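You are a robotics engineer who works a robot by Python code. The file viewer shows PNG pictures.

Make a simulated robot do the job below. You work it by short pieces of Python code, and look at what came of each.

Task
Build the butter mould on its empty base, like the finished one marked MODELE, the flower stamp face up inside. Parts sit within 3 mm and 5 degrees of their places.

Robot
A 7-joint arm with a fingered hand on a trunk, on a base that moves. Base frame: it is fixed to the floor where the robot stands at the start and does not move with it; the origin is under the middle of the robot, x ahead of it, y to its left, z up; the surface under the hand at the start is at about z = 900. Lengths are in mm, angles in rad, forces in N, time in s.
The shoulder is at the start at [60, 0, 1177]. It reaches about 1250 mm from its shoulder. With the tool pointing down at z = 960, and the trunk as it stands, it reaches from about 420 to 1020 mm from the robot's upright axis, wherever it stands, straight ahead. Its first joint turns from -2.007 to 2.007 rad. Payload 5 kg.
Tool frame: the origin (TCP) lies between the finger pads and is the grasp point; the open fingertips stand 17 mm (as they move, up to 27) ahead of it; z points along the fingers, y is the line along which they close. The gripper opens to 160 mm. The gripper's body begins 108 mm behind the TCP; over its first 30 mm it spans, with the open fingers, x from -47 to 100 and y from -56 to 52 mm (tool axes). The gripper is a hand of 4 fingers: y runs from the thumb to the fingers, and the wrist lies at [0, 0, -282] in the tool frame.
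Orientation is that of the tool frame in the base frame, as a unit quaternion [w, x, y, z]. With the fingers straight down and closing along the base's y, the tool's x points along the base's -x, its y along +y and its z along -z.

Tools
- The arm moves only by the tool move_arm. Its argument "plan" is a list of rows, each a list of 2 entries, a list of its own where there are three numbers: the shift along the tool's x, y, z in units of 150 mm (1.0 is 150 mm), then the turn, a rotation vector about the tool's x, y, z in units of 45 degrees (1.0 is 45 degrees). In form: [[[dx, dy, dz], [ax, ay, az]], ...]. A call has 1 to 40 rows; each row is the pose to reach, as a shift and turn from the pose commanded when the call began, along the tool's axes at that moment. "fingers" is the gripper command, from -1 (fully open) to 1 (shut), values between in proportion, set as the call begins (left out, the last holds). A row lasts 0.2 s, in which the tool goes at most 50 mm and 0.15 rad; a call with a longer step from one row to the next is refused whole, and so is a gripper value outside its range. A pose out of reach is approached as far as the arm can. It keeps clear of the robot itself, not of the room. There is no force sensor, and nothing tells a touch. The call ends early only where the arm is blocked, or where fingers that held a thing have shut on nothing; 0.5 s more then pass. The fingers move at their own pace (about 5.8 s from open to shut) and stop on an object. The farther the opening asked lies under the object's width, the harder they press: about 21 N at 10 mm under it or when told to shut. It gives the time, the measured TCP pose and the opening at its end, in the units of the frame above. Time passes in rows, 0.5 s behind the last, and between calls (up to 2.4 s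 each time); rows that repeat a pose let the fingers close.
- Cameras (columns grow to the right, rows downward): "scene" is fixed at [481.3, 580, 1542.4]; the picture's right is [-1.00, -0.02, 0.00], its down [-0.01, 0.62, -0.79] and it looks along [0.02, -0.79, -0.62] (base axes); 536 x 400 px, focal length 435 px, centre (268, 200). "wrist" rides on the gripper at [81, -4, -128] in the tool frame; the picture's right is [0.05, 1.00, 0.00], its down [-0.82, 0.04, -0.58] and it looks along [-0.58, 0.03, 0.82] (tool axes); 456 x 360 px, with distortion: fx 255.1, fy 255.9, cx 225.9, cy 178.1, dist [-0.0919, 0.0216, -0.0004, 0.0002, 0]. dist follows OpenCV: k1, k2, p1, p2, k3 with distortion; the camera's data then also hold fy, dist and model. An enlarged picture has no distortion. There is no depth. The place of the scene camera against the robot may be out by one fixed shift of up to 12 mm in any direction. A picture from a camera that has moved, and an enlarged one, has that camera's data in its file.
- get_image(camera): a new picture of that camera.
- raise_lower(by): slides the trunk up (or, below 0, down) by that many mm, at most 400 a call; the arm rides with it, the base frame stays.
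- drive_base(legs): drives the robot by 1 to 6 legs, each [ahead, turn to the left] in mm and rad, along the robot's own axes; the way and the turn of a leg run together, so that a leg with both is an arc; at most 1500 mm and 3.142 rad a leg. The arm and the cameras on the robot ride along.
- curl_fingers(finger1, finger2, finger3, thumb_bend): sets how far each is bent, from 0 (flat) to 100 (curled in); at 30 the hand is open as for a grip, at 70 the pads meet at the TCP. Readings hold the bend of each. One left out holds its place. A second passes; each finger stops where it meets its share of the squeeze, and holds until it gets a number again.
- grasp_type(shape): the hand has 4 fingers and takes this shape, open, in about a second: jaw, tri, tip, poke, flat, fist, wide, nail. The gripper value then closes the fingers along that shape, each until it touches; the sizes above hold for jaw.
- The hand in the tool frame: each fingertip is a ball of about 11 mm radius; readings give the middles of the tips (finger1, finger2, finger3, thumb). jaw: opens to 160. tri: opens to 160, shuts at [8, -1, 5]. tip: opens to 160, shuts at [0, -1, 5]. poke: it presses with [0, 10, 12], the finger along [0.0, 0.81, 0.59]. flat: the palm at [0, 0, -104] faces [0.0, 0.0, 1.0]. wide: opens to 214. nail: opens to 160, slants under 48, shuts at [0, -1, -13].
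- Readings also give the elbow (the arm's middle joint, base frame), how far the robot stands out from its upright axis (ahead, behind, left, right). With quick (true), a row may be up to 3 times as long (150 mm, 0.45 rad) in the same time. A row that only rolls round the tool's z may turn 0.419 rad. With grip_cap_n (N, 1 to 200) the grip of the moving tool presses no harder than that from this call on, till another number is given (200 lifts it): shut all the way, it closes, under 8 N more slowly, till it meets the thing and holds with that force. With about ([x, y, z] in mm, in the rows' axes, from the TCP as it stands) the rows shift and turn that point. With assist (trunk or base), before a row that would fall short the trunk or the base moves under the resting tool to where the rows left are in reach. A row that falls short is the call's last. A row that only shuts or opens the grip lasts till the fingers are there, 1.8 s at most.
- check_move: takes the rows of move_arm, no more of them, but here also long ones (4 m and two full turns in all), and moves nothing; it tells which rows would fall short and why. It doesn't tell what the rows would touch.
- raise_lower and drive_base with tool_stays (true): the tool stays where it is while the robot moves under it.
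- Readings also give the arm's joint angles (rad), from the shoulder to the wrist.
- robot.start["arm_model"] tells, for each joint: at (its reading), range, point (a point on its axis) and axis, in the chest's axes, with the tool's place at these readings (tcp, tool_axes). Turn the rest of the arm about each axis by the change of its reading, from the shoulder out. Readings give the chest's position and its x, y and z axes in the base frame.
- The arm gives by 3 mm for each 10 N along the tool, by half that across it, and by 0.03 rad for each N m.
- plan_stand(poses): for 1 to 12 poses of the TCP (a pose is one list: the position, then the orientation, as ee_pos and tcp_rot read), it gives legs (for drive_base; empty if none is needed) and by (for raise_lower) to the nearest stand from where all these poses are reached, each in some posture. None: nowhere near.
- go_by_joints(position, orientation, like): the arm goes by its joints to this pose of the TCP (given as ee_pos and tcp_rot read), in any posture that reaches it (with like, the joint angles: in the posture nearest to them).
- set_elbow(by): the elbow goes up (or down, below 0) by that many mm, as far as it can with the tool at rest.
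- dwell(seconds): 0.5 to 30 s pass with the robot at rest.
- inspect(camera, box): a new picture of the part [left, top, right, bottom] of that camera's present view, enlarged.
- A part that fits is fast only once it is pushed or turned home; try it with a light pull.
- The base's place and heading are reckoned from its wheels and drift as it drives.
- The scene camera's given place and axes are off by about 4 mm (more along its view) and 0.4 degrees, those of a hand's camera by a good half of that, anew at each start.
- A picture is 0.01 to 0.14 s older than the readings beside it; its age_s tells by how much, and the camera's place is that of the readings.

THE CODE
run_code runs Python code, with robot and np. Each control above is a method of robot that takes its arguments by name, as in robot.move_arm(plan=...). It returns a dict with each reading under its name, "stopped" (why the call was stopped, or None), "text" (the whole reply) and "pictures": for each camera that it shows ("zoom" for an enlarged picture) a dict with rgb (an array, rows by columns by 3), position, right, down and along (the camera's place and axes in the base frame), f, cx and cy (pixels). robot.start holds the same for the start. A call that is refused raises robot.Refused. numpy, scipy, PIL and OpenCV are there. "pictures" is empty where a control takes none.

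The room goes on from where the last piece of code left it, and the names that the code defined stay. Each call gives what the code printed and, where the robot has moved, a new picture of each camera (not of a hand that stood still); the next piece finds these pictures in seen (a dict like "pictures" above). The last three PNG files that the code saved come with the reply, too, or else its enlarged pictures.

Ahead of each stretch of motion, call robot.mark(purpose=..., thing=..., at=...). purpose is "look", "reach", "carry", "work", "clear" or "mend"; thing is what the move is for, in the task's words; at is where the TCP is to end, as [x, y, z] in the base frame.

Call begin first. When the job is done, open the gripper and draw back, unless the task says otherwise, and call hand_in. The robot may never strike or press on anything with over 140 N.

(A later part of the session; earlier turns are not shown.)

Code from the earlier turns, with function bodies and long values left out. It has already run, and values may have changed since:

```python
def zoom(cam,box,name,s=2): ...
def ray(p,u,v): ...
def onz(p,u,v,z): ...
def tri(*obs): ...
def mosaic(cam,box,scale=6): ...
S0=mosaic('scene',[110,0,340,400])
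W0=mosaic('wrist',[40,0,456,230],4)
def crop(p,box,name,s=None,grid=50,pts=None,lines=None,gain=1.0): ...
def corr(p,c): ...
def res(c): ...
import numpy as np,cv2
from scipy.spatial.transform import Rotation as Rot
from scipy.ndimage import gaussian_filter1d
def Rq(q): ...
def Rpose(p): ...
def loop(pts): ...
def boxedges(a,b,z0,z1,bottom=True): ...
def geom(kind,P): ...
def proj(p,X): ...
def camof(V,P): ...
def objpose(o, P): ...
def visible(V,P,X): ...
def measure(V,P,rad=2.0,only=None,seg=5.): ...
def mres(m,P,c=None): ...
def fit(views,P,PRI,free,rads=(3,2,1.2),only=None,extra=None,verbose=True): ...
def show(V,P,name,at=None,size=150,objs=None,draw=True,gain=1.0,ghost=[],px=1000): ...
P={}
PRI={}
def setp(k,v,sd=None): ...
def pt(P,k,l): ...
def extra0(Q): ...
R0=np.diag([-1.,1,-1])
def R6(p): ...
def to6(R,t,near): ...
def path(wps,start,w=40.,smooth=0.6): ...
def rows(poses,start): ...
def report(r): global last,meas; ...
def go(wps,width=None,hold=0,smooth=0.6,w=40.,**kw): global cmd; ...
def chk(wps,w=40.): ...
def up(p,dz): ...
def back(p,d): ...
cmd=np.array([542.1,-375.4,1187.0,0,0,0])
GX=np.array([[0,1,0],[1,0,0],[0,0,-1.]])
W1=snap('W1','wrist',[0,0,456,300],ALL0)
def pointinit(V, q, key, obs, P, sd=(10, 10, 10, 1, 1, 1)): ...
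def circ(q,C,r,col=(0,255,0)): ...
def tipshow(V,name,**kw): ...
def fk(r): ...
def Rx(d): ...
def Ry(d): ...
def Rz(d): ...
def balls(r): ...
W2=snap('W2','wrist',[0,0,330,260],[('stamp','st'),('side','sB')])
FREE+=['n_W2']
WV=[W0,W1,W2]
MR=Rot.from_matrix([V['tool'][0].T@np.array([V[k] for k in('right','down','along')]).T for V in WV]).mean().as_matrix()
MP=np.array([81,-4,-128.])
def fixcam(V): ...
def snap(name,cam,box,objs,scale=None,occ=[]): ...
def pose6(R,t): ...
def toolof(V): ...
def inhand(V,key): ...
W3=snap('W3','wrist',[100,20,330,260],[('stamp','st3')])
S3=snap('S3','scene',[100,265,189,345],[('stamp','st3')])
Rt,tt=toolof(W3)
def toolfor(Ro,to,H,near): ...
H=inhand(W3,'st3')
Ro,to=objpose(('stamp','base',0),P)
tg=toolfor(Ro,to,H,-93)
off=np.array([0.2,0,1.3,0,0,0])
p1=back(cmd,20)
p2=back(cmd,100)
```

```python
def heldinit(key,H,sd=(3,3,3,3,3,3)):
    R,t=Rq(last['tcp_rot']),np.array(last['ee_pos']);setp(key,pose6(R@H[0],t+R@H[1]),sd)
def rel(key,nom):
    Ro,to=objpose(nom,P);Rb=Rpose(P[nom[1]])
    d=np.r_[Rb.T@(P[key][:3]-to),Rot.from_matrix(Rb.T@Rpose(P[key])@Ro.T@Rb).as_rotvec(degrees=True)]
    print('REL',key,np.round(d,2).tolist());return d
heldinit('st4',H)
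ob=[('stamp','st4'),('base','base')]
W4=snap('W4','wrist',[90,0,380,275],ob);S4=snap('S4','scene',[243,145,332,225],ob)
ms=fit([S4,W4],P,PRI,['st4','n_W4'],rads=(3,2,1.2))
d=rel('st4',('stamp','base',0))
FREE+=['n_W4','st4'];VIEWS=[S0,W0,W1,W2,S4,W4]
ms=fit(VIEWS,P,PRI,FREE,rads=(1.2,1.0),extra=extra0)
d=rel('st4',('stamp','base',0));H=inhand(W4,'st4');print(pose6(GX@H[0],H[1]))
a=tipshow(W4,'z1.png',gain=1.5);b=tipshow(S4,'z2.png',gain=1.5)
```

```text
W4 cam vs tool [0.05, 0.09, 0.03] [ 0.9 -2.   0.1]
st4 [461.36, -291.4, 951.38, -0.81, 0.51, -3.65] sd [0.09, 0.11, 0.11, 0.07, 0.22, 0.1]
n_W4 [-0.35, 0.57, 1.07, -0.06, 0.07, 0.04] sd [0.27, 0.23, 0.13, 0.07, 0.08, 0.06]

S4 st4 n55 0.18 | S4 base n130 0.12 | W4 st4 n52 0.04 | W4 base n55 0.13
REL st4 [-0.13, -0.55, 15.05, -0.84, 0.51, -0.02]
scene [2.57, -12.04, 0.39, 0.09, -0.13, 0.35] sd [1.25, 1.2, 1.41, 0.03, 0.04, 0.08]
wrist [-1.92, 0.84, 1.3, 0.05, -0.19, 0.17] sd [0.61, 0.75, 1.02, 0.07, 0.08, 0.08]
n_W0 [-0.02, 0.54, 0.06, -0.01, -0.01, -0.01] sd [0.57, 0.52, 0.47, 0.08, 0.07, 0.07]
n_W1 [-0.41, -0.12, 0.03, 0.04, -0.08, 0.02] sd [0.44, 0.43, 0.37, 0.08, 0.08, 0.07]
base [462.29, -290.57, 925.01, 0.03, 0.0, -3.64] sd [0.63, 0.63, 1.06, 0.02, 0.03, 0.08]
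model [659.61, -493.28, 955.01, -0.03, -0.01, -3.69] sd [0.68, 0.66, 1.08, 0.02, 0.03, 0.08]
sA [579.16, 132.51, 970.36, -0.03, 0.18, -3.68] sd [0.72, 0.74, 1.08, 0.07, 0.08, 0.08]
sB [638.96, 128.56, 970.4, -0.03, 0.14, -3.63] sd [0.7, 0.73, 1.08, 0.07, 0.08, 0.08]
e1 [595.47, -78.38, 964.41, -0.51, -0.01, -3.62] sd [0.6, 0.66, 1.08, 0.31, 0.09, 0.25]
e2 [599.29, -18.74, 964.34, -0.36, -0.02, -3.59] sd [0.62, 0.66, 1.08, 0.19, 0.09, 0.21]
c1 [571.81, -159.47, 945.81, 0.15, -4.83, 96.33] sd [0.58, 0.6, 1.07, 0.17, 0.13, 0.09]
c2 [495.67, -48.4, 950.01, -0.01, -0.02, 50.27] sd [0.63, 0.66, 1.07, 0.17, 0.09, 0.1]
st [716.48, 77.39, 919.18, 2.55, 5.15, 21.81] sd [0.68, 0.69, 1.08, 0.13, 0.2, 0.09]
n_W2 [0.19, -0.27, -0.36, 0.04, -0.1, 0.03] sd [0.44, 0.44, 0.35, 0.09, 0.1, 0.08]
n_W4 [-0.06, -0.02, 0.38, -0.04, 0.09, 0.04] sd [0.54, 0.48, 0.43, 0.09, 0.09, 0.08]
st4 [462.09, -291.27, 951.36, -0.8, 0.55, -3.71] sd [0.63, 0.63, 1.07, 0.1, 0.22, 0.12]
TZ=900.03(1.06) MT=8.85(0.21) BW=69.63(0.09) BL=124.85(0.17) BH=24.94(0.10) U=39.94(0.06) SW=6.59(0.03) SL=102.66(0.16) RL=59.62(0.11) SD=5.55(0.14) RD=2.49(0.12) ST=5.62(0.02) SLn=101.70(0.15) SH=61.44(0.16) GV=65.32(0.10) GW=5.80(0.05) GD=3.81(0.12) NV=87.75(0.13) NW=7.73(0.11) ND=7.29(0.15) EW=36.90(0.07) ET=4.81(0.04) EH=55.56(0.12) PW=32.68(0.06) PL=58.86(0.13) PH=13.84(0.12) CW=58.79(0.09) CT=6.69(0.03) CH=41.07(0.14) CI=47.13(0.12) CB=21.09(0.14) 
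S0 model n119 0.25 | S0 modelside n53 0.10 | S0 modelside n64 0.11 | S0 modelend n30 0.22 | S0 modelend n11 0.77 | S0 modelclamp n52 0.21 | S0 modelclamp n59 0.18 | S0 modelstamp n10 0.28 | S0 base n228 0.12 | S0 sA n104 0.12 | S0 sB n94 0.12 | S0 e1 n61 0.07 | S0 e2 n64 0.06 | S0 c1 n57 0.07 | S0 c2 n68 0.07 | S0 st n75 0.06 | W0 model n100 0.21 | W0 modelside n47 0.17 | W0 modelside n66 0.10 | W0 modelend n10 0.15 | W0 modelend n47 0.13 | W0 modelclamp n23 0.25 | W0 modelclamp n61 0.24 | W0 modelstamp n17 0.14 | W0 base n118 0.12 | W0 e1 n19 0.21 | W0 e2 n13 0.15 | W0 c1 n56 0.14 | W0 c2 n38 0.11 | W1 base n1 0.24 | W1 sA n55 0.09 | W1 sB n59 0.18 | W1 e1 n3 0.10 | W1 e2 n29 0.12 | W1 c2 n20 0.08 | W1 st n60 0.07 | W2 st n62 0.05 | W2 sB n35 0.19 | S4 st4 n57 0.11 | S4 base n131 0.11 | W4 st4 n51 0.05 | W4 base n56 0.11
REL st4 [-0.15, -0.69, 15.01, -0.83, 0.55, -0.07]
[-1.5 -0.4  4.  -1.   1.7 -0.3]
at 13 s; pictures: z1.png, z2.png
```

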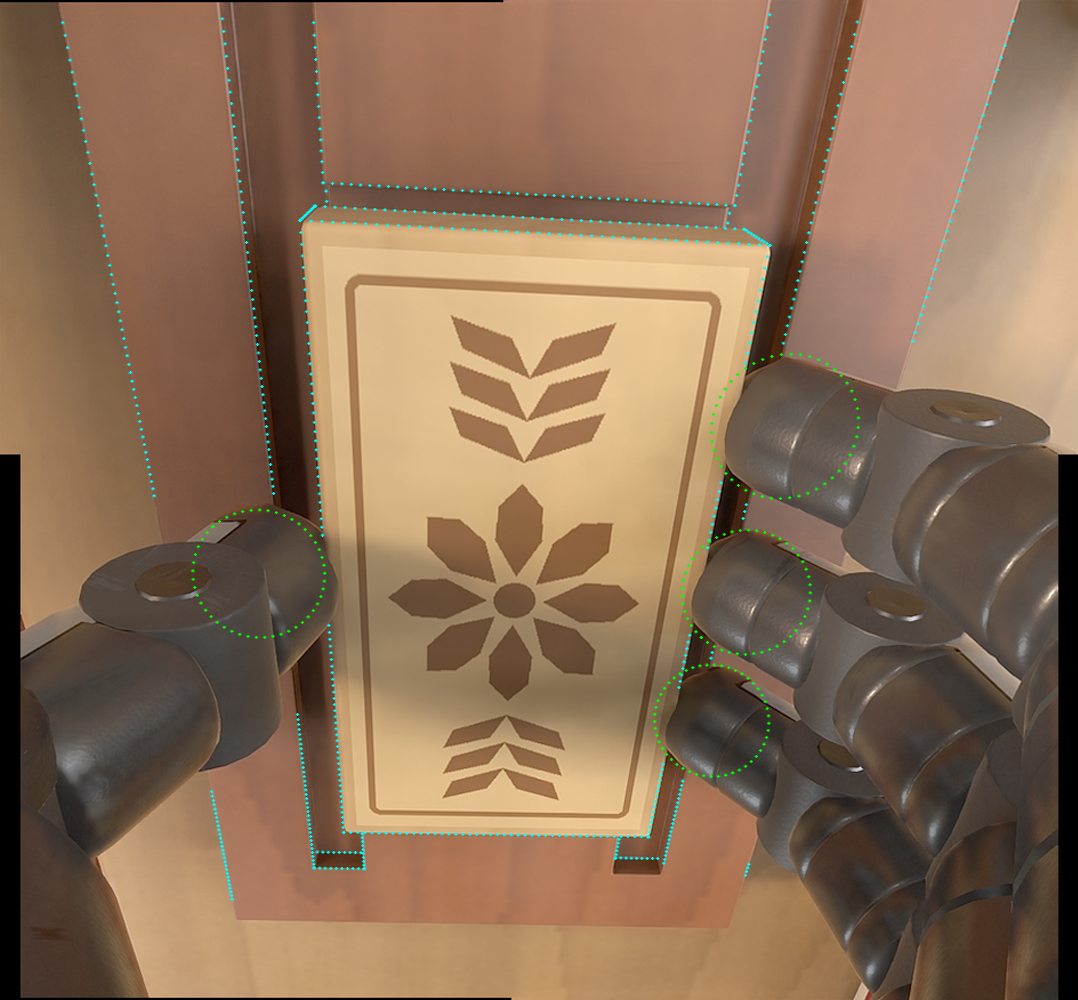

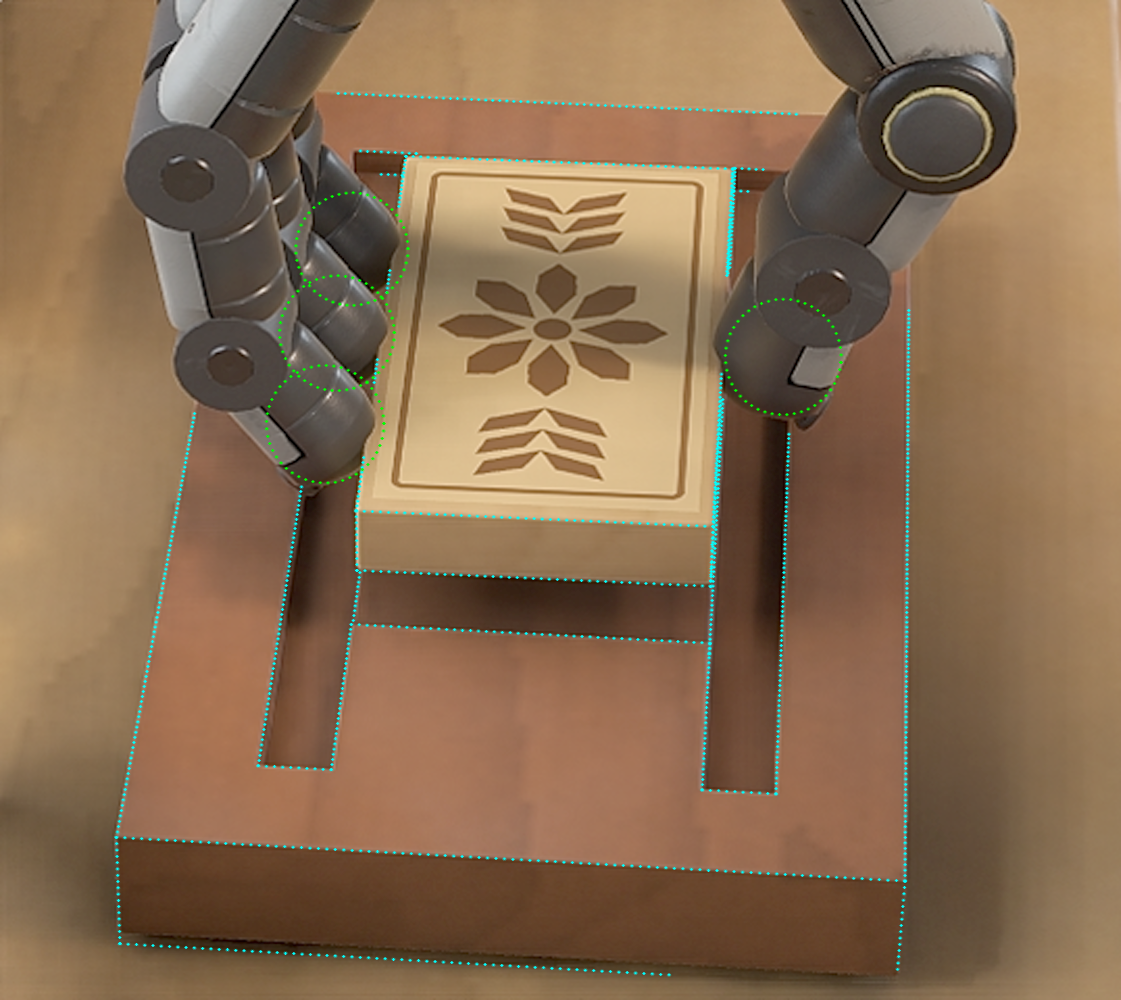

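```python
def corrected(key,nom,dl=(0,0,0),gain=(1,1,1)):
    Ro,to=objpose(nom,P);Rb=Rpose(P[nom[1]]);to=to+Rb@np.array(dl,float)
    rv=Rb@(np.array(gain)*(Rb.T@Rot.from_matrix(Ro@Rpose(P[key]).T).as_rotvec()));D=Rot.from_rotvec(rv).as_matrix()
    return to6(D@R6(cmd),to+D@(cmd[:3]-P[key][:3]),cmd[5])
NS=[4]
def look(kind,H,nom,others,wbox=[90,0,380,275],sbox=[243,145,332,225],rads=(3,2,1.2),px=900,occ=[],sd=(3,3,3,3,3,3)):
    global Wl,Sl,a,b
    NS[0]+=1;n=str(NS[0]);key='h'+n
    if isinstance(H,tuple): heldinit(key,H,sd)
    else: setp(key,H,sd)
    ob=[(kind,key)]+others
    Wl=snap('W'+n,'wrist',wbox,ob,occ=occ);Sl=snap('S'+n,'scene',sbox,ob,occ=occ)
    globals()['W'+n]=Wl;globals()['S'+n]=Sl
    fit([Sl,Wl],P,PRI,[key,'n_W'+n],rads=rads)
    if nom: rel(key,nom)
    a=tipshow(Wl,'z1.png',gain=1.5,px=px);b=tipshow(Sl,'z2.png',gain=1.5,px=px)
    return key,inhand(Wl,key)
nom=('stamp','base',0)
r=go([(corrected('st4',nom,(0,0,2.5)),25)],smooth=.4)
key,H=look('stamp',H,nom,[('base','base')]);print(pose6(GX@H[0],H[1]))
```

```text
5 rows
t 14.1 stopped None 
 cmd [462.24, -289.45, 942.23, 1.12, -1.85, -93.37] 
 meas-cmd [0.26, -0.15, 1.97, -0.04, 0.2, -0.03] 
 w 61.8 [55.0, 55.0, 55.0, 54.0] [[30.5, 40.8, 5.8], [0.0, 41.1, 6.0], [-29.9, 40.6, 6.4], [-0.4, -43.1, 2.8]] 
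 q [0.639, 0.419, -0.002, 2.244, 0.073, 0.469, -0.646]
W5 cam vs tool [0.1, 0.08, -0.04] [0.6 1.  1.7]
h5 [462.37, -289.59, 941.7, 0.34, 0.31, -3.83] sd [0.08, 0.11, 0.11, 0.08, 0.23, 0.09]
n_W5 [-0.09, -0.87, -1.23, -0.1, 0.01, 0.02] sd [0.27, 0.24, 0.14, 0.08, 0.08, 0.06]

S5 h5 n55 0.13 | S5 base n133 0.12 | W5 h5 n50 0.06 | W5 base n54 0.14
REL h5 [0.02, 0.99, 5.34, 0.31, 0.31, -0.2]
[-1.4 -0.1  3.4 -0.8  1.9 -0.4]
at 14 s; pictures: scene, wrist, z1.png, z2.png
```

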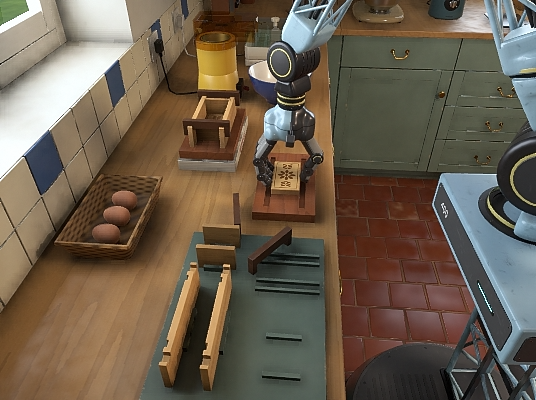

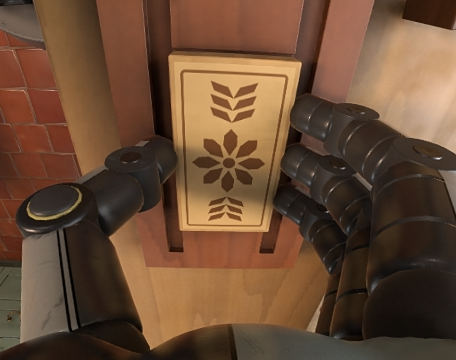

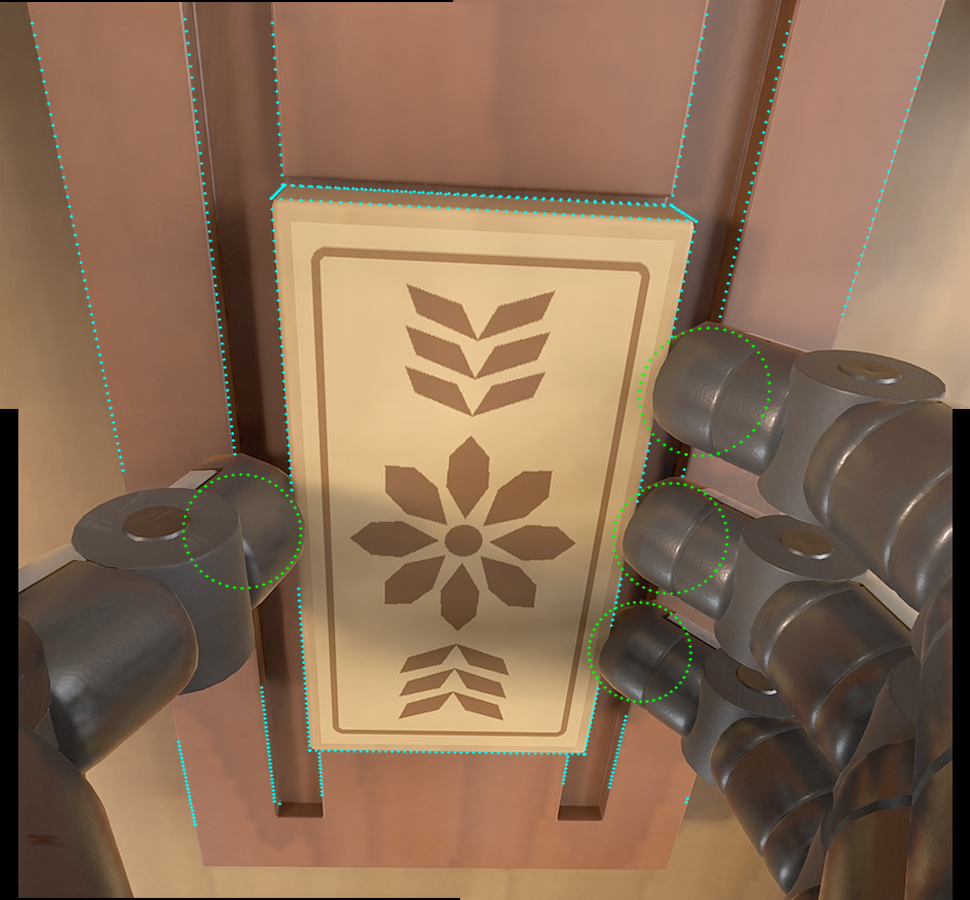

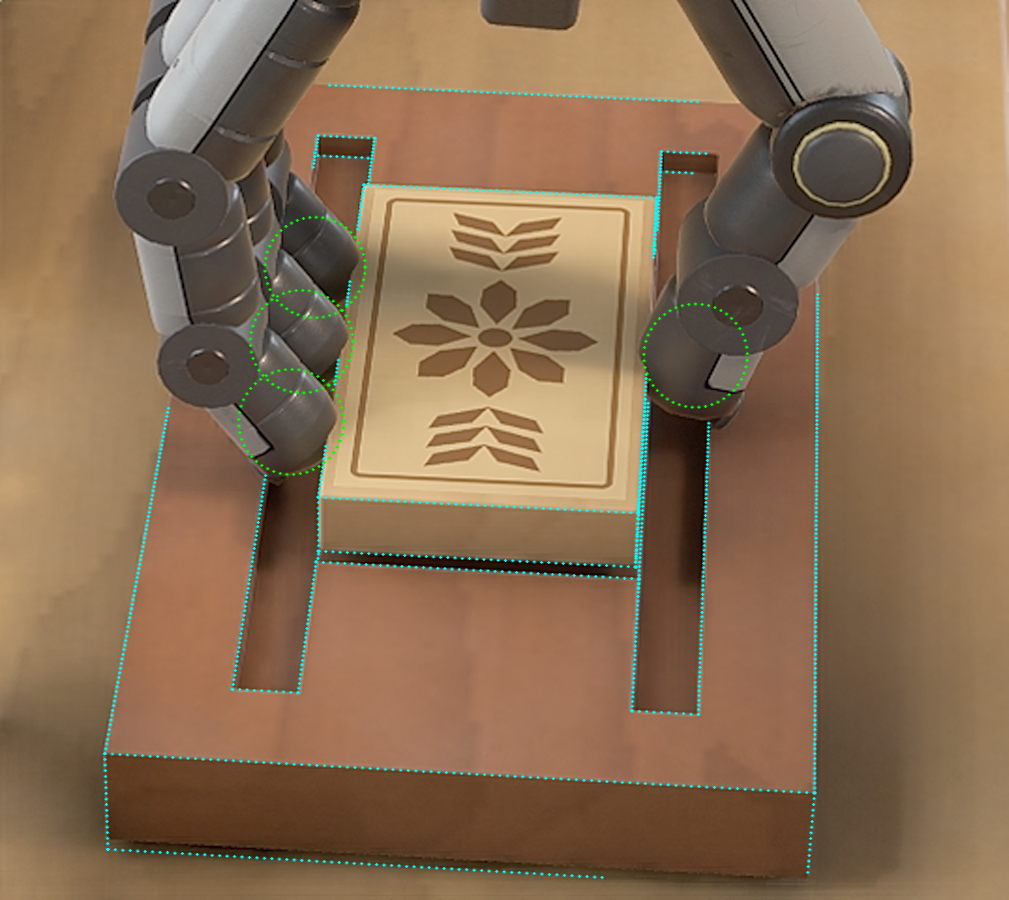

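```python
print(np.round(fk(last)-cmd,2).tolist(),last['chest position'])
r=go([(corrected(key,nom,(0,0,2.3),gain=(.5,0,.5)),15)],smooth=.2)
print(np.round(fk(last)-cmd,2).tolist(),last['chest position'])
key,H=look('stamp',H,nom,[('base','base')]);print(pose6(GX@H[0],H[1]))
```

```text
[1.92, 0.16, 2.05, -0.01, 0.27, -0.06] [1.1, 0.0, 1176.4]
3 rows
t 14.9 stopped None 
 cmd [462.16, -290.43, 939.18, 0.97, -1.84, -93.27] 
 meas-cmd [0.24, 0.63, 4.82, 0.13, 0.67, -0.29] 
 w 61.4 [55.0, 55.0, 55.0, 54.0] [[30.5, 40.8, 5.8], [0.0, 41.1, 6.0], [-29.9, 40.6, 6.4], [0.0, -43.0, 3.6]] 
 q [0.634, 0.422, -0.007, 2.241, 0.068, 0.476, -0.639]
[-0.09, 1.15, 5.84, 0.19, 0.7, -0.26] [-0.1, 0.2, 1177.7]
W6 cam vs tool [0.07, 0.06, -0.09] [0.2 0.7 1.4]
h6 [462.47, -289.71, 941.3, 0.99, 0.72, -3.79] sd [0.09, 0.11, 0.11, 0.08, 0.23, 0.1]
n_W6 [-0.04, -0.95, -1.36, -0.09, 0.06, -0.05] sd [0.27, 0.24, 0.14, 0.08, 0.08, 0.06]

S6 h6 n54 0.13 | S6 base n135 0.12 | W6 h6 n50 0.05 | W6 base n54 0.13
REL h6 [0.13, 0.88, 4.94, 0.96, 0.71, -0.16]
[-1.4 -0.   3.6 -0.1  1.8 -0.3]
at 15 s; pictures: scene, wrist, z1.png, z2.png
```

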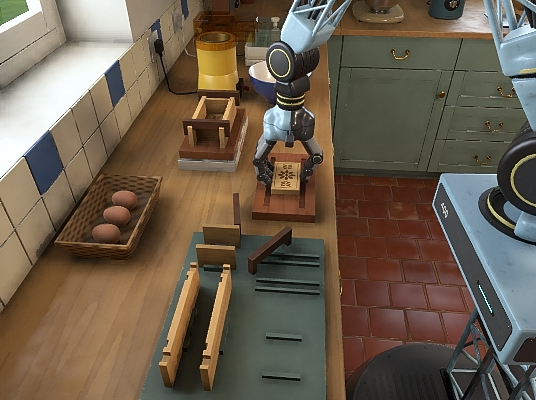

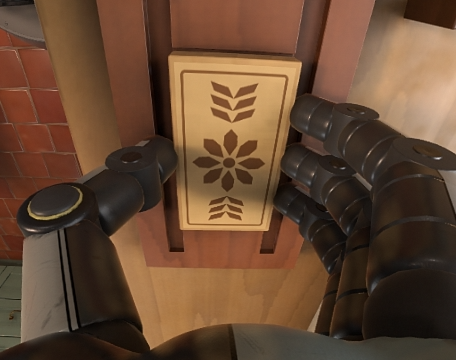

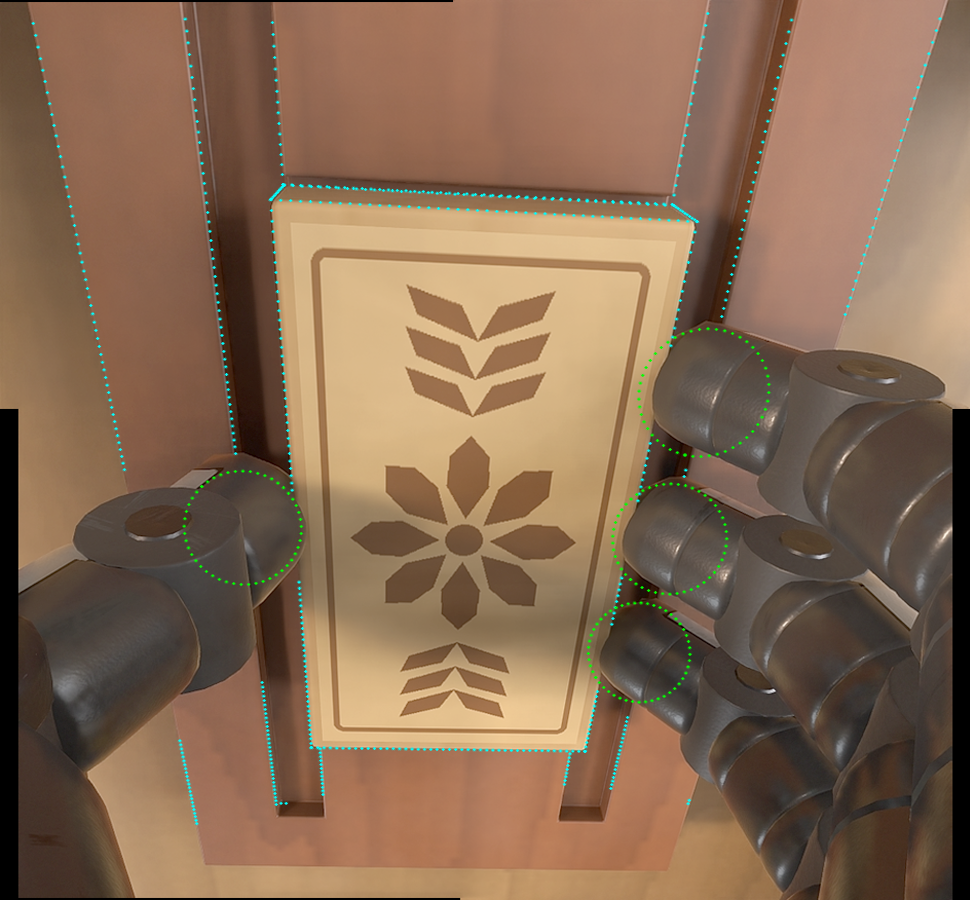

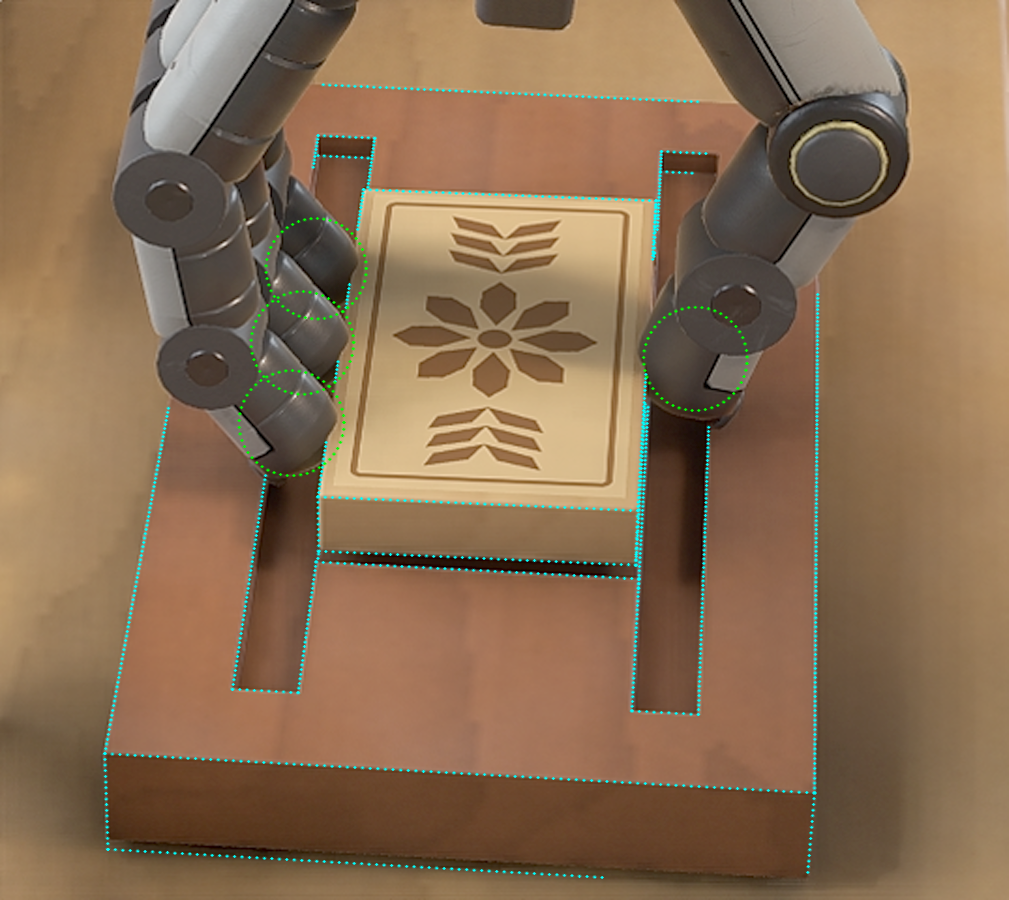

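```python
r=go([([462.2,-290.0,945.0,0.9,-1.7,-93.3],15)],smooth=.2)
print(np.round(fk(last)-cmd,2).tolist(),last['chest position'])
key,H=look('stamp',H,nom,[('base','base')],px=700);print(pose6(GX@H[0],H[1]))
```

```text
3 rows
t 15.8 stopped None 
 cmd [462.2, -290.0, 945.0, 0.9, -1.7, -93.3] 
 meas-cmd [1.5, 0.7, 0.5, 0.18, -0.28, -0.02] 
 w 61.2 [55.0, 55.0, 55.0, 55.0] [[30.5, 40.8, 5.8], [0.0, 41.1, 6.0], [-29.9, 40.6, 6.4], [0.0, -43.0, 3.6]] 
 q [0.644, 0.415, 0.002, 2.246, 0.077, 0.468, -0.649]
[1.06, -0.38, 0.58, 0.26, -0.14, -0.25] [0.2, -1.3, 1176.3]
W7 cam vs tool [0.07, 0.19, -0.17] [-0.1 -0.4  0.7]
h7 [462.86, -289.62, 942.17, 1.03, -0.11, -3.65] sd [0.08, 0.11, 0.11, 0.08, 0.23, 0.09]
n_W7 [-0.45, -0.92, -0.95, -0.1, -0.03, -0.01] sd [0.27, 0.24, 0.14, 0.08, 0.08, 0.06]

S7 h7 n53 0.12 | S7 base n131 0.12 | W7 h7 n50 0.06 | W7 base n53 0.14
REL h7 [0.51, 1.0, 5.81, 1.0, -0.11, -0.01]
[-1.4 -0.3  3.8 -0.1  1.7 -0.2]
at 16 s; pictures: scene, wrist, z1.png, z2.png
```

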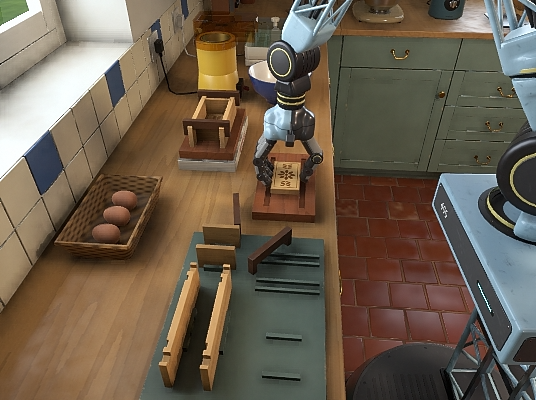

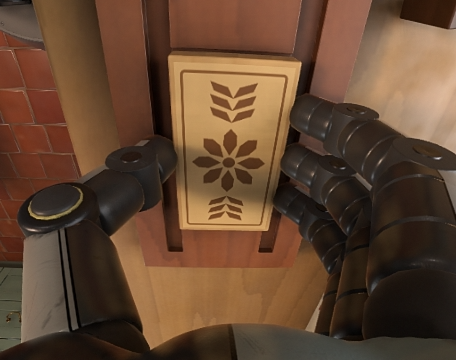

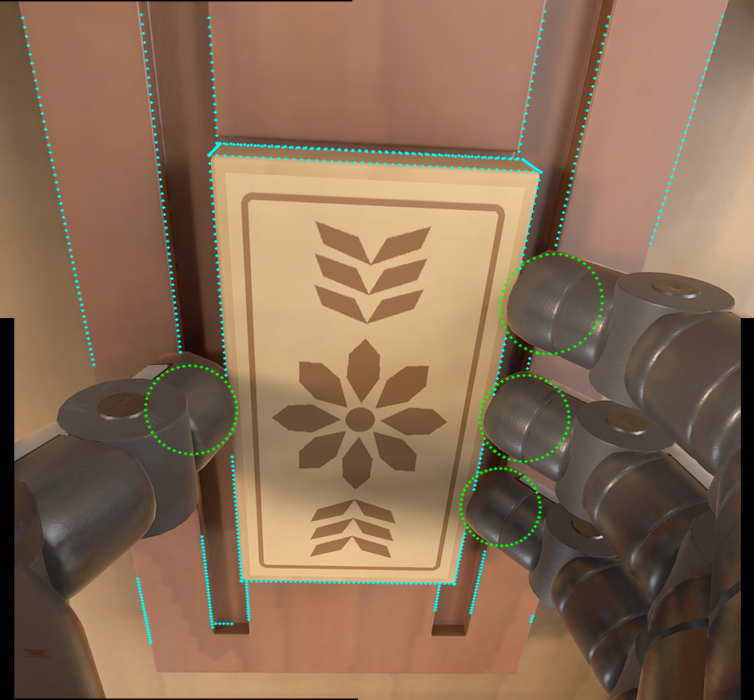

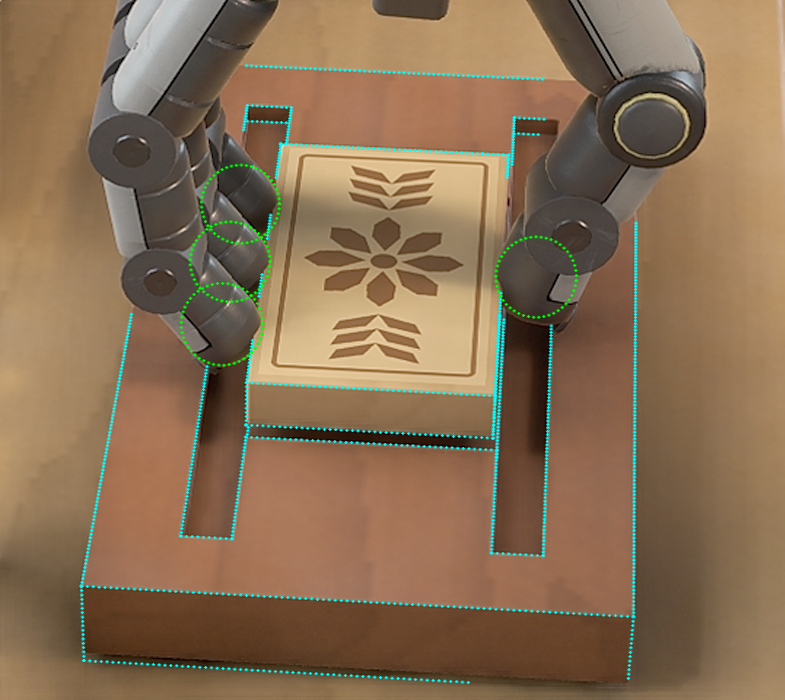

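```python
r=go([(cmd+[-.6,-1.2,.3,-.6,0,0],15)],smooth=.1)
key,H=look('stamp',H,nom,[('base','base')],px=600);print(pose6(GX@H[0],H[1]))
```

```text
1 rows
t 16.5 stopped None 
 cmd [461.6, -291.2, 945.3, 0.3, -1.7, -93.3] 
 meas-cmd [0.7, 0.7, 1.9, 0.05, -0.18, -0.19] 
 w 61.3 [55.0, 55.0, 55.0, 55.0] [[30.5, 40.8, 5.8], [0.0, 41.1, 6.0], [-29.9, 40.6, 6.4], [0.0, -43.0, 3.6]] 
 q [0.632, 0.412, -0.009, 2.251, 0.065, 0.457, -0.639]
W8 cam vs tool [0.06, 0.07, 0.11] [-0.8 -0.8  0.9]
h8 [461.76, -292.4, 941.77, 0.14, -0.2, -3.71] sd [0.08, 0.11, 0.11, 0.07, 0.21, 0.09]
n_W8 [-0.24, -0.37, 1.1, 0.01, -0.02, -0.05] sd [0.27, 0.23, 0.12, 0.07, 0.08, 0.06]

S8 h8 n55 0.07 | S8 base n132 0.11 | W8 h8 n50 0.03 | W8 base n54 0.10
REL h8 [-0.41, -1.85, 5.42, 0.11, -0.2, -0.07]
[-1.5 -0.2  4.4 -0.4  1.6 -0.3]
at 16 s; pictures: scene, wrist, z1.png, z2.png
```

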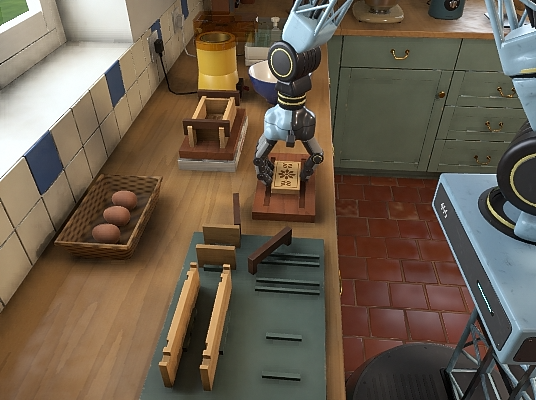

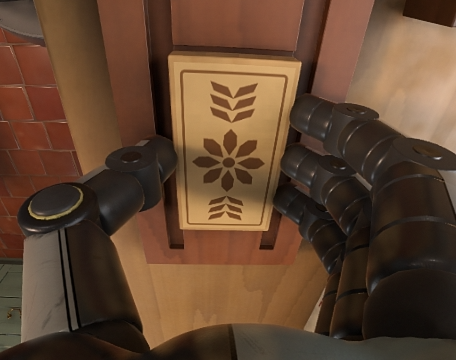

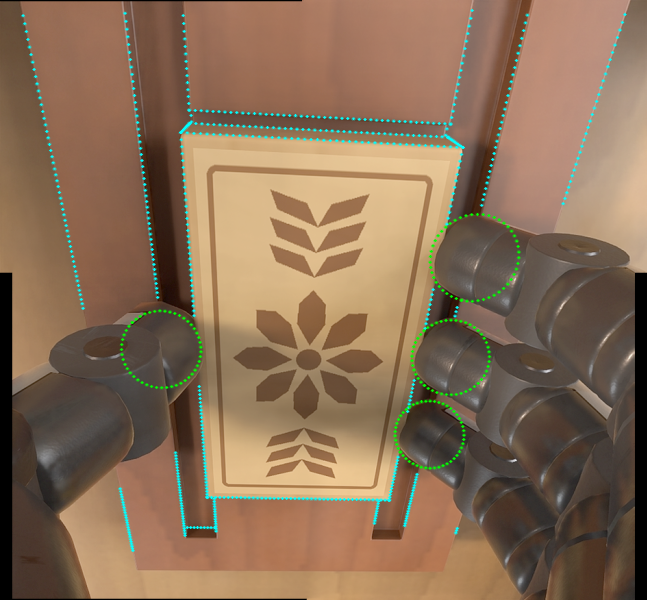

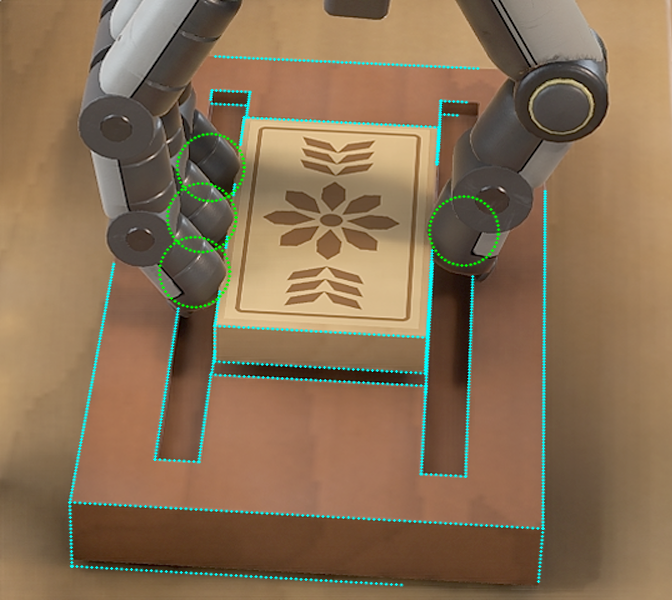

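```python
r=go([(cmd+[.45,1.6,0,0,0,0],15)],smooth=.1)
key,H=look('stamp',H,nom,[('base','base')],px=600);print(pose6(GX@H[0],H[1]))
```

```text
2 rows
t 17.2 stopped None 
 cmd [462.05, -289.6, 945.3, 0.3, -1.7, -93.3] 
 meas-cmd [0.15, 0.4, 1.3, 0.13, -0.26, -0.19] 
 w 61.3 [55.0, 55.0, 55.0, 55.0] [[30.5, 40.8, 5.8], [0.0, 41.1, 6.0], [-29.9, 40.6, 6.4], [0.0, -43.0, 3.6]] 
 q [0.63, 0.412, -0.009, 2.255, 0.065, 0.454, -0.635]
W9 cam vs tool [-0.06, 0.2, 0.05] [ 0.2  0.3 -0.6]
h9 [461.91, -289.41, 942.54, 0.28, -0.35, -3.66] sd [0.08, 0.12, 0.11, 0.07, 0.22, 0.09]
n_W9 [-0.15, -1.45, -0.59, -0.16, 0.03, -0.07] sd [0.27, 0.23, 0.14, 0.07, 0.08, 0.06]

S9 h9 n49 0.14 | S9 base n133 0.09 | W9 h9 n50 0.07 | W9 base n60 0.18
REL h9 [-0.45, 1.15, 6.19, 0.24, -0.35, -0.02]
[-1.4 -0.3  3.8 -0.1  1.5 -0.3]
at 17 s; pictures: scene, wrist, z1.png, z2.png
```

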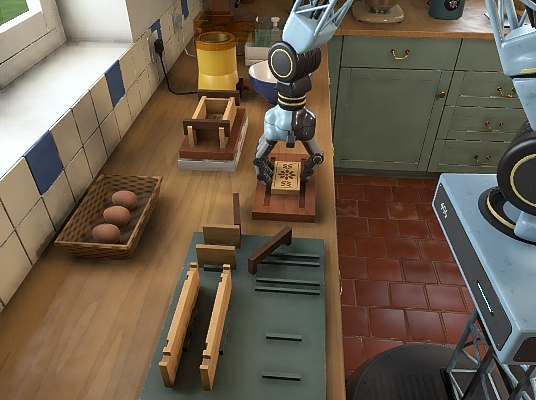

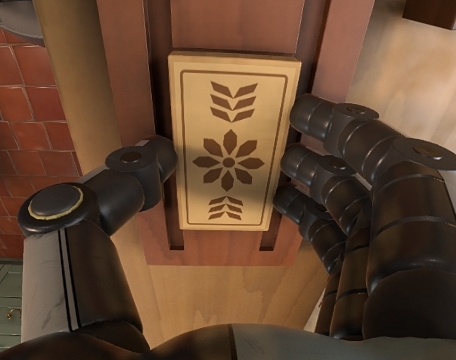

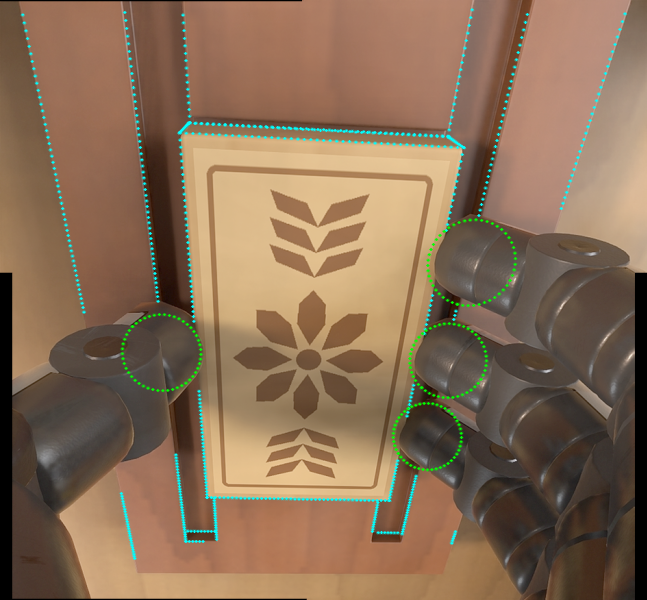

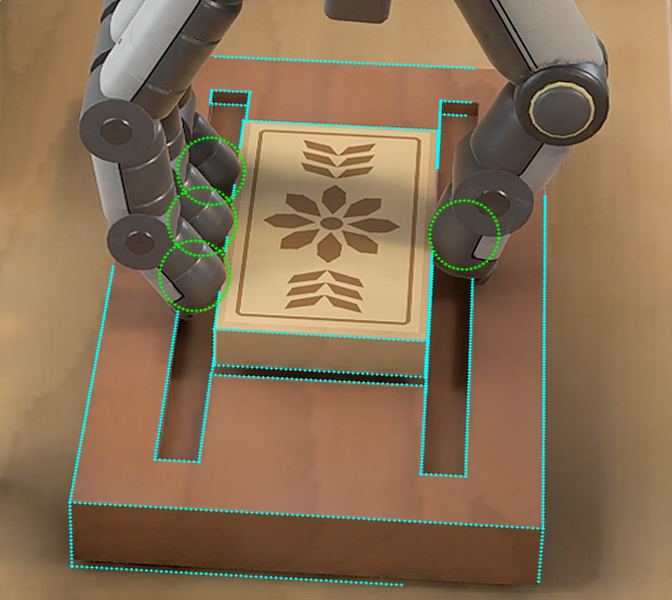

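```python
lib3=r'''
def measure(V,P,rad=2.0,only=None,seg=5.):
    c=camof(V,P);out=[];D=[]
    if 'fl' not in V: V['fl']=np.sqrt(V['rgb'].astype(np.float32))*16
    for ob in V['objs']+V.get('occ',[]):
        R,t=objpose(ob,P);E=geom(ob[0],P)[0]@R.T+t;S=[]
        for i,(A,B) in enumerate(E):
            L=np.linalg.norm(B-A)
            if L<3.5: continue
            n=max(1,int((L-2)/(seg if L<80 else seg*2)));e=np.linspace(1/L,1-1/L,n+1)
            if 9<L<15: n=3;e=np.linspace(1/L,1-1/L,n+1)
            for k in range(n): S.append((i,A+(B-A)*e[k],A+(B-A)*e[k+1]))
        X0=np.array([s[1] for s in S]);X1=np.array([s[2] for s in S]);v=visible(V,P,X0)&visible(V,P,X1)
        D.append((ob,np.array([s[0] for s in S])[v],X0[v],proj(c,X0)[v],proj(c,X1)[v]))
    A0=np.concatenate([d[3] for d in D]);A1=np.concatenate([d[4] for d in D]);AM=(A0+A1)/2;AL=np.linalg.norm(A1-A0,axis=1);AD=(A1-A0)/np.maximum(AL,1e-6)[:,None]
    for ob,EI,X0,U0,U1 in D:
        if ob not in V['objs'] or (only and ob[1] not in only): continue
        I=[];M=[];K=[]
        for j in range(len(EI)):
            d=U1[j]-U0[j];l=np.linalg.norm(d)
            if l<3: continue
            n=np.array([-d[1],d[0]])/l;k=c['f']/((X0[j]-c['position'])@c['along']);mid=(U0[j]+U1[j])/2
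            r=max(rad*k,2.)
            dn=np.abs((AM-mid)@n);dt=np.abs((AM-mid)@d/l)
            if np.any((dn>max(.35*k,1))&(dn<1.4*r)&(dt<(l+AL)/2-1)&(np.abs(AD@d/l)>.98)): continue
            ss=np.arange(-r-3,r+3.01,.5);tt=np.linspace(0,1,int(min(l,30))+1)
            G=U0[j]+tt[:,None,None]*d+ss[None,:,None]*n-.5
            pr=cv2.remap(V['fl'],G[...,0].astype(np.float32),G[...,1].astype(np.float32),cv2.INTER_LINEAR,borderMode=cv2.BORDER_REPLICATE).mean(0)
            g=np.linalg.norm(gaussian_filter1d(pr,1.6,axis=0,order=1),axis=1)*2
            pk=[m for m in range(6,len(g)-6) if g[m]>=g[m-1] and g[m]>g[m+1] and g[m]>3.5]
            if not pk: continue
            m=max(pk,key=lambda m:g[m]*np.exp(-.5*(ss[m]/(r*.7))**2))
            s=ss[m]+.5*.5*(g[m-1]-g[m+1])/(g[m-1]-2*g[m]+g[m+1])
            I.append(EI[j]);M.append(mid+n*s);K.append(k)
        if I: out.append((V,ob,np.array(I),np.array(M),np.array(K)))
    return out
'''
open('lib3.py','w').write(lib3);exec(lib3)
_snap=snap
def snap(name,cam,*a,**k):
    V=_snap(name,cam,*a,**k)
    if cam=='wrist': V['balls']=V['balls'][:-6]
    return V
for n in (0,1,2,3,4,5,6,7,8,9): globals()['W%d'%n]['balls']=globals()['W%d'%n]['balls'][:-6]
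for n in (4,5,7,8,9):
    k='st4' if n==4 else 'h%d'%n
    fit([globals()['S%d'%n],globals()['W%d'%n]],P,PRI,[k,'n_W%d'%n],rads=(3,3,2,1.2,.7));rel(k,nom);print(globals()['W%d'%n]['cmd'])
a=tipshow(W9,'z1.png',gain=1.5)
```

```text
st4 [462.36, -291.31, 951.34, -0.79, 0.57, -3.68] sd [0.1, 0.11, 0.11, 0.07, 0.22, 0.1]
n_W4 [0.21, 0.03, 0.41, -0.02, 0.03, -0.01] sd [0.24, 0.21, 0.12, 0.05, 0.07, 0.05]

S4 st4 n41 0.09 | S4 base n124 0.11 | W4 st4 n53 0.06 | W4 base n80 0.08
REL st4 [0.12, -0.72, 14.98, -0.82, 0.57, -0.04]
[ 462.1 -290.1  954.7    0.3   -1.3  -93.4]
h5 [462.33, -291.24, 940.64, 0.16, 0.36, -3.85] sd [0.09, 0.1, 0.1, 0.07, 0.22, 0.1]
n_W5 [-0.05, 0.3, 0.05, -0.04, -0.04, -0.0] sd [0.23, 0.2, 0.11, 0.05, 0.07, 0.05]

S5 h5 n43 0.07 | S5 base n130 0.09 | W5 h5 n53 0.04 | W5 base n87 0.07
REL h5 [0.09, -0.66, 4.29, 0.13, 0.35, -0.21]
[ 462.2 -289.4  942.2    1.1   -1.9  -93.4]
h7 [462.77, -291.39, 941.02, 0.85, -0.13, -3.66] sd [0.07, 0.1, 0.1, 0.07, 0.21, 0.08]
n_W7 [-0.47, 0.42, 0.44, -0.0, -0.06, -0.01] sd [0.23, 0.2, 0.11, 0.05, 0.07, 0.05]

S7 h7 n55 0.08 | S7 base n136 0.11 | W7 h7 n54 0.03 | W7 base n86 0.07
REL h7 [0.53, -0.78, 4.67, 0.81, -0.13, -0.02]
[ 462.2 -290.   945.     0.9   -1.7  -93.3]
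h8 [461.82, -292.4, 941.77, 0.14, -0.15, -3.79] sd [0.09, 0.11, 0.1, 0.07, 0.22, 0.09]
n_W8 [-0.21, -0.36, 1.08, 0.02, -0.02, -0.05] sd [0.23, 0.2, 0.11, 0.05, 0.07, 0.05]

S8 h8 n47 0.08 | S8 base n131 0.10 | W8 h8 n52 0.04 | W8 base n84 0.06
REL h8 [-0.35, -1.85, 5.41, 0.11, -0.15, -0.15]
[ 461.6 -291.2  945.3    0.3   -1.7  -93.3]
h9 [461.76, -291.15, 941.36, 0.14, -0.32, -3.69] sd [0.08, 0.11, 0.1, 0.07, 0.22, 0.08]
n_W9 [-0.28, -0.06, 0.94, -0.0, 0.02, -0.05] sd [0.22, 0.2, 0.11, 0.05, 0.07, 0.05]

S9 h9 n53 0.09 | S9 base n139 0.09 | W9 h9 n52 0.05 | W9 base n84 0.06
REL h9 [-0.49, -0.61, 5.01, 0.11, -0.32, -0.05]
[ 462.1 -289.6  945.3    0.3   -1.7  -93.3]
at 17 s; pictures: z1.png
```

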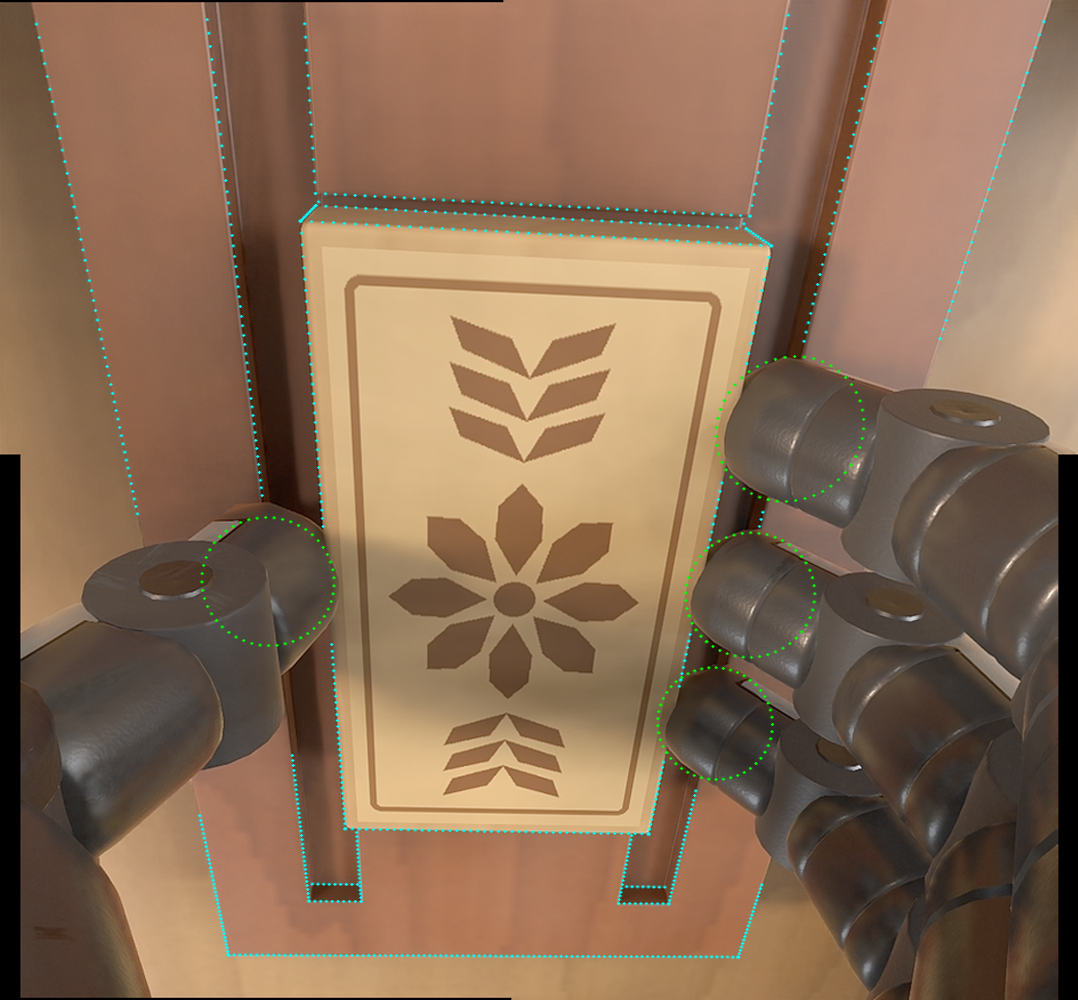

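```python
r=go([(cmd+[.6,.55,-.5,0,0,0],15)],smooth=.1)
robot.mark(purpose='clear',thing='flower stamp',at=(cmd[:3]+[0,0,80]).tolist())
r=go([],width=74,hold=1)
Ro,to=objpose(nom,P)
key,H=look('stamp',pose6(Ro,to),nom,[('base','base')],px=800,rads=(3,3,2,1.2,.7))
```

```text
1 rows
t 17.6 stopped None 
 cmd [462.65, -289.05, 944.8, 0.3, -1.7, -93.3] 
 meas-cmd [2.05, -0.55, 1.4, 0.05, -0.18, -0.19] 
 w 61.3 [55.0, 55.0, 55.0, 55.0] [[30.5, 40.8, 5.8], [0.0, 41.1, 6.0], [-29.9, 40.6, 6.4], [-0.1, -43.9, 4.3]] 
 q [0.628, 0.412, -0.009, 2.251, 0.065, 0.456, -0.634]
1 rows
t 18.8 stopped None 
 cmd [462.65, -289.05, 944.8, 0.3, -1.7, -93.3] 
 meas-cmd [2.05, -0.55, 1.5, 0.13, -0.26, -0.19] 
 w 73.5 [52.0, 52.0, 52.0, 52.0] [[29.5, 46.8, 6.0], [0.4, 47.2, 6.1], [-30.9, 46.6, 6.2], [0.4, -49.7, 4.3]] 
 q [0.628, 0.412, -0.009, 2.251, 0.065, 0.456, -0.634]
W10 cam vs tool [0.0, 0.18, 0.07] [-0.7 -1.   0.1]
h10 [463.07, -290.72, 936.54, -0.07, 0.01, -3.49] sd [0.06, 0.24, 0.18, 0.08, 0.22, 0.07]
n_W10 [-1.35, -0.69, 0.44, -0.06, -0.06, -0.07] sd [0.22, 0.28, 0.21, 0.06, 0.06, 0.05]

S10 h10 n63 0.05 | S10 base n147 0.13 | W10 h10 n52 0.06 | W10 base n82 0.08
REL h10 [0.79, -0.09, 0.18, -0.11, 0.01, 0.15]
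at 19 s; pictures: scene, wrist, z1.png, z2.png
```

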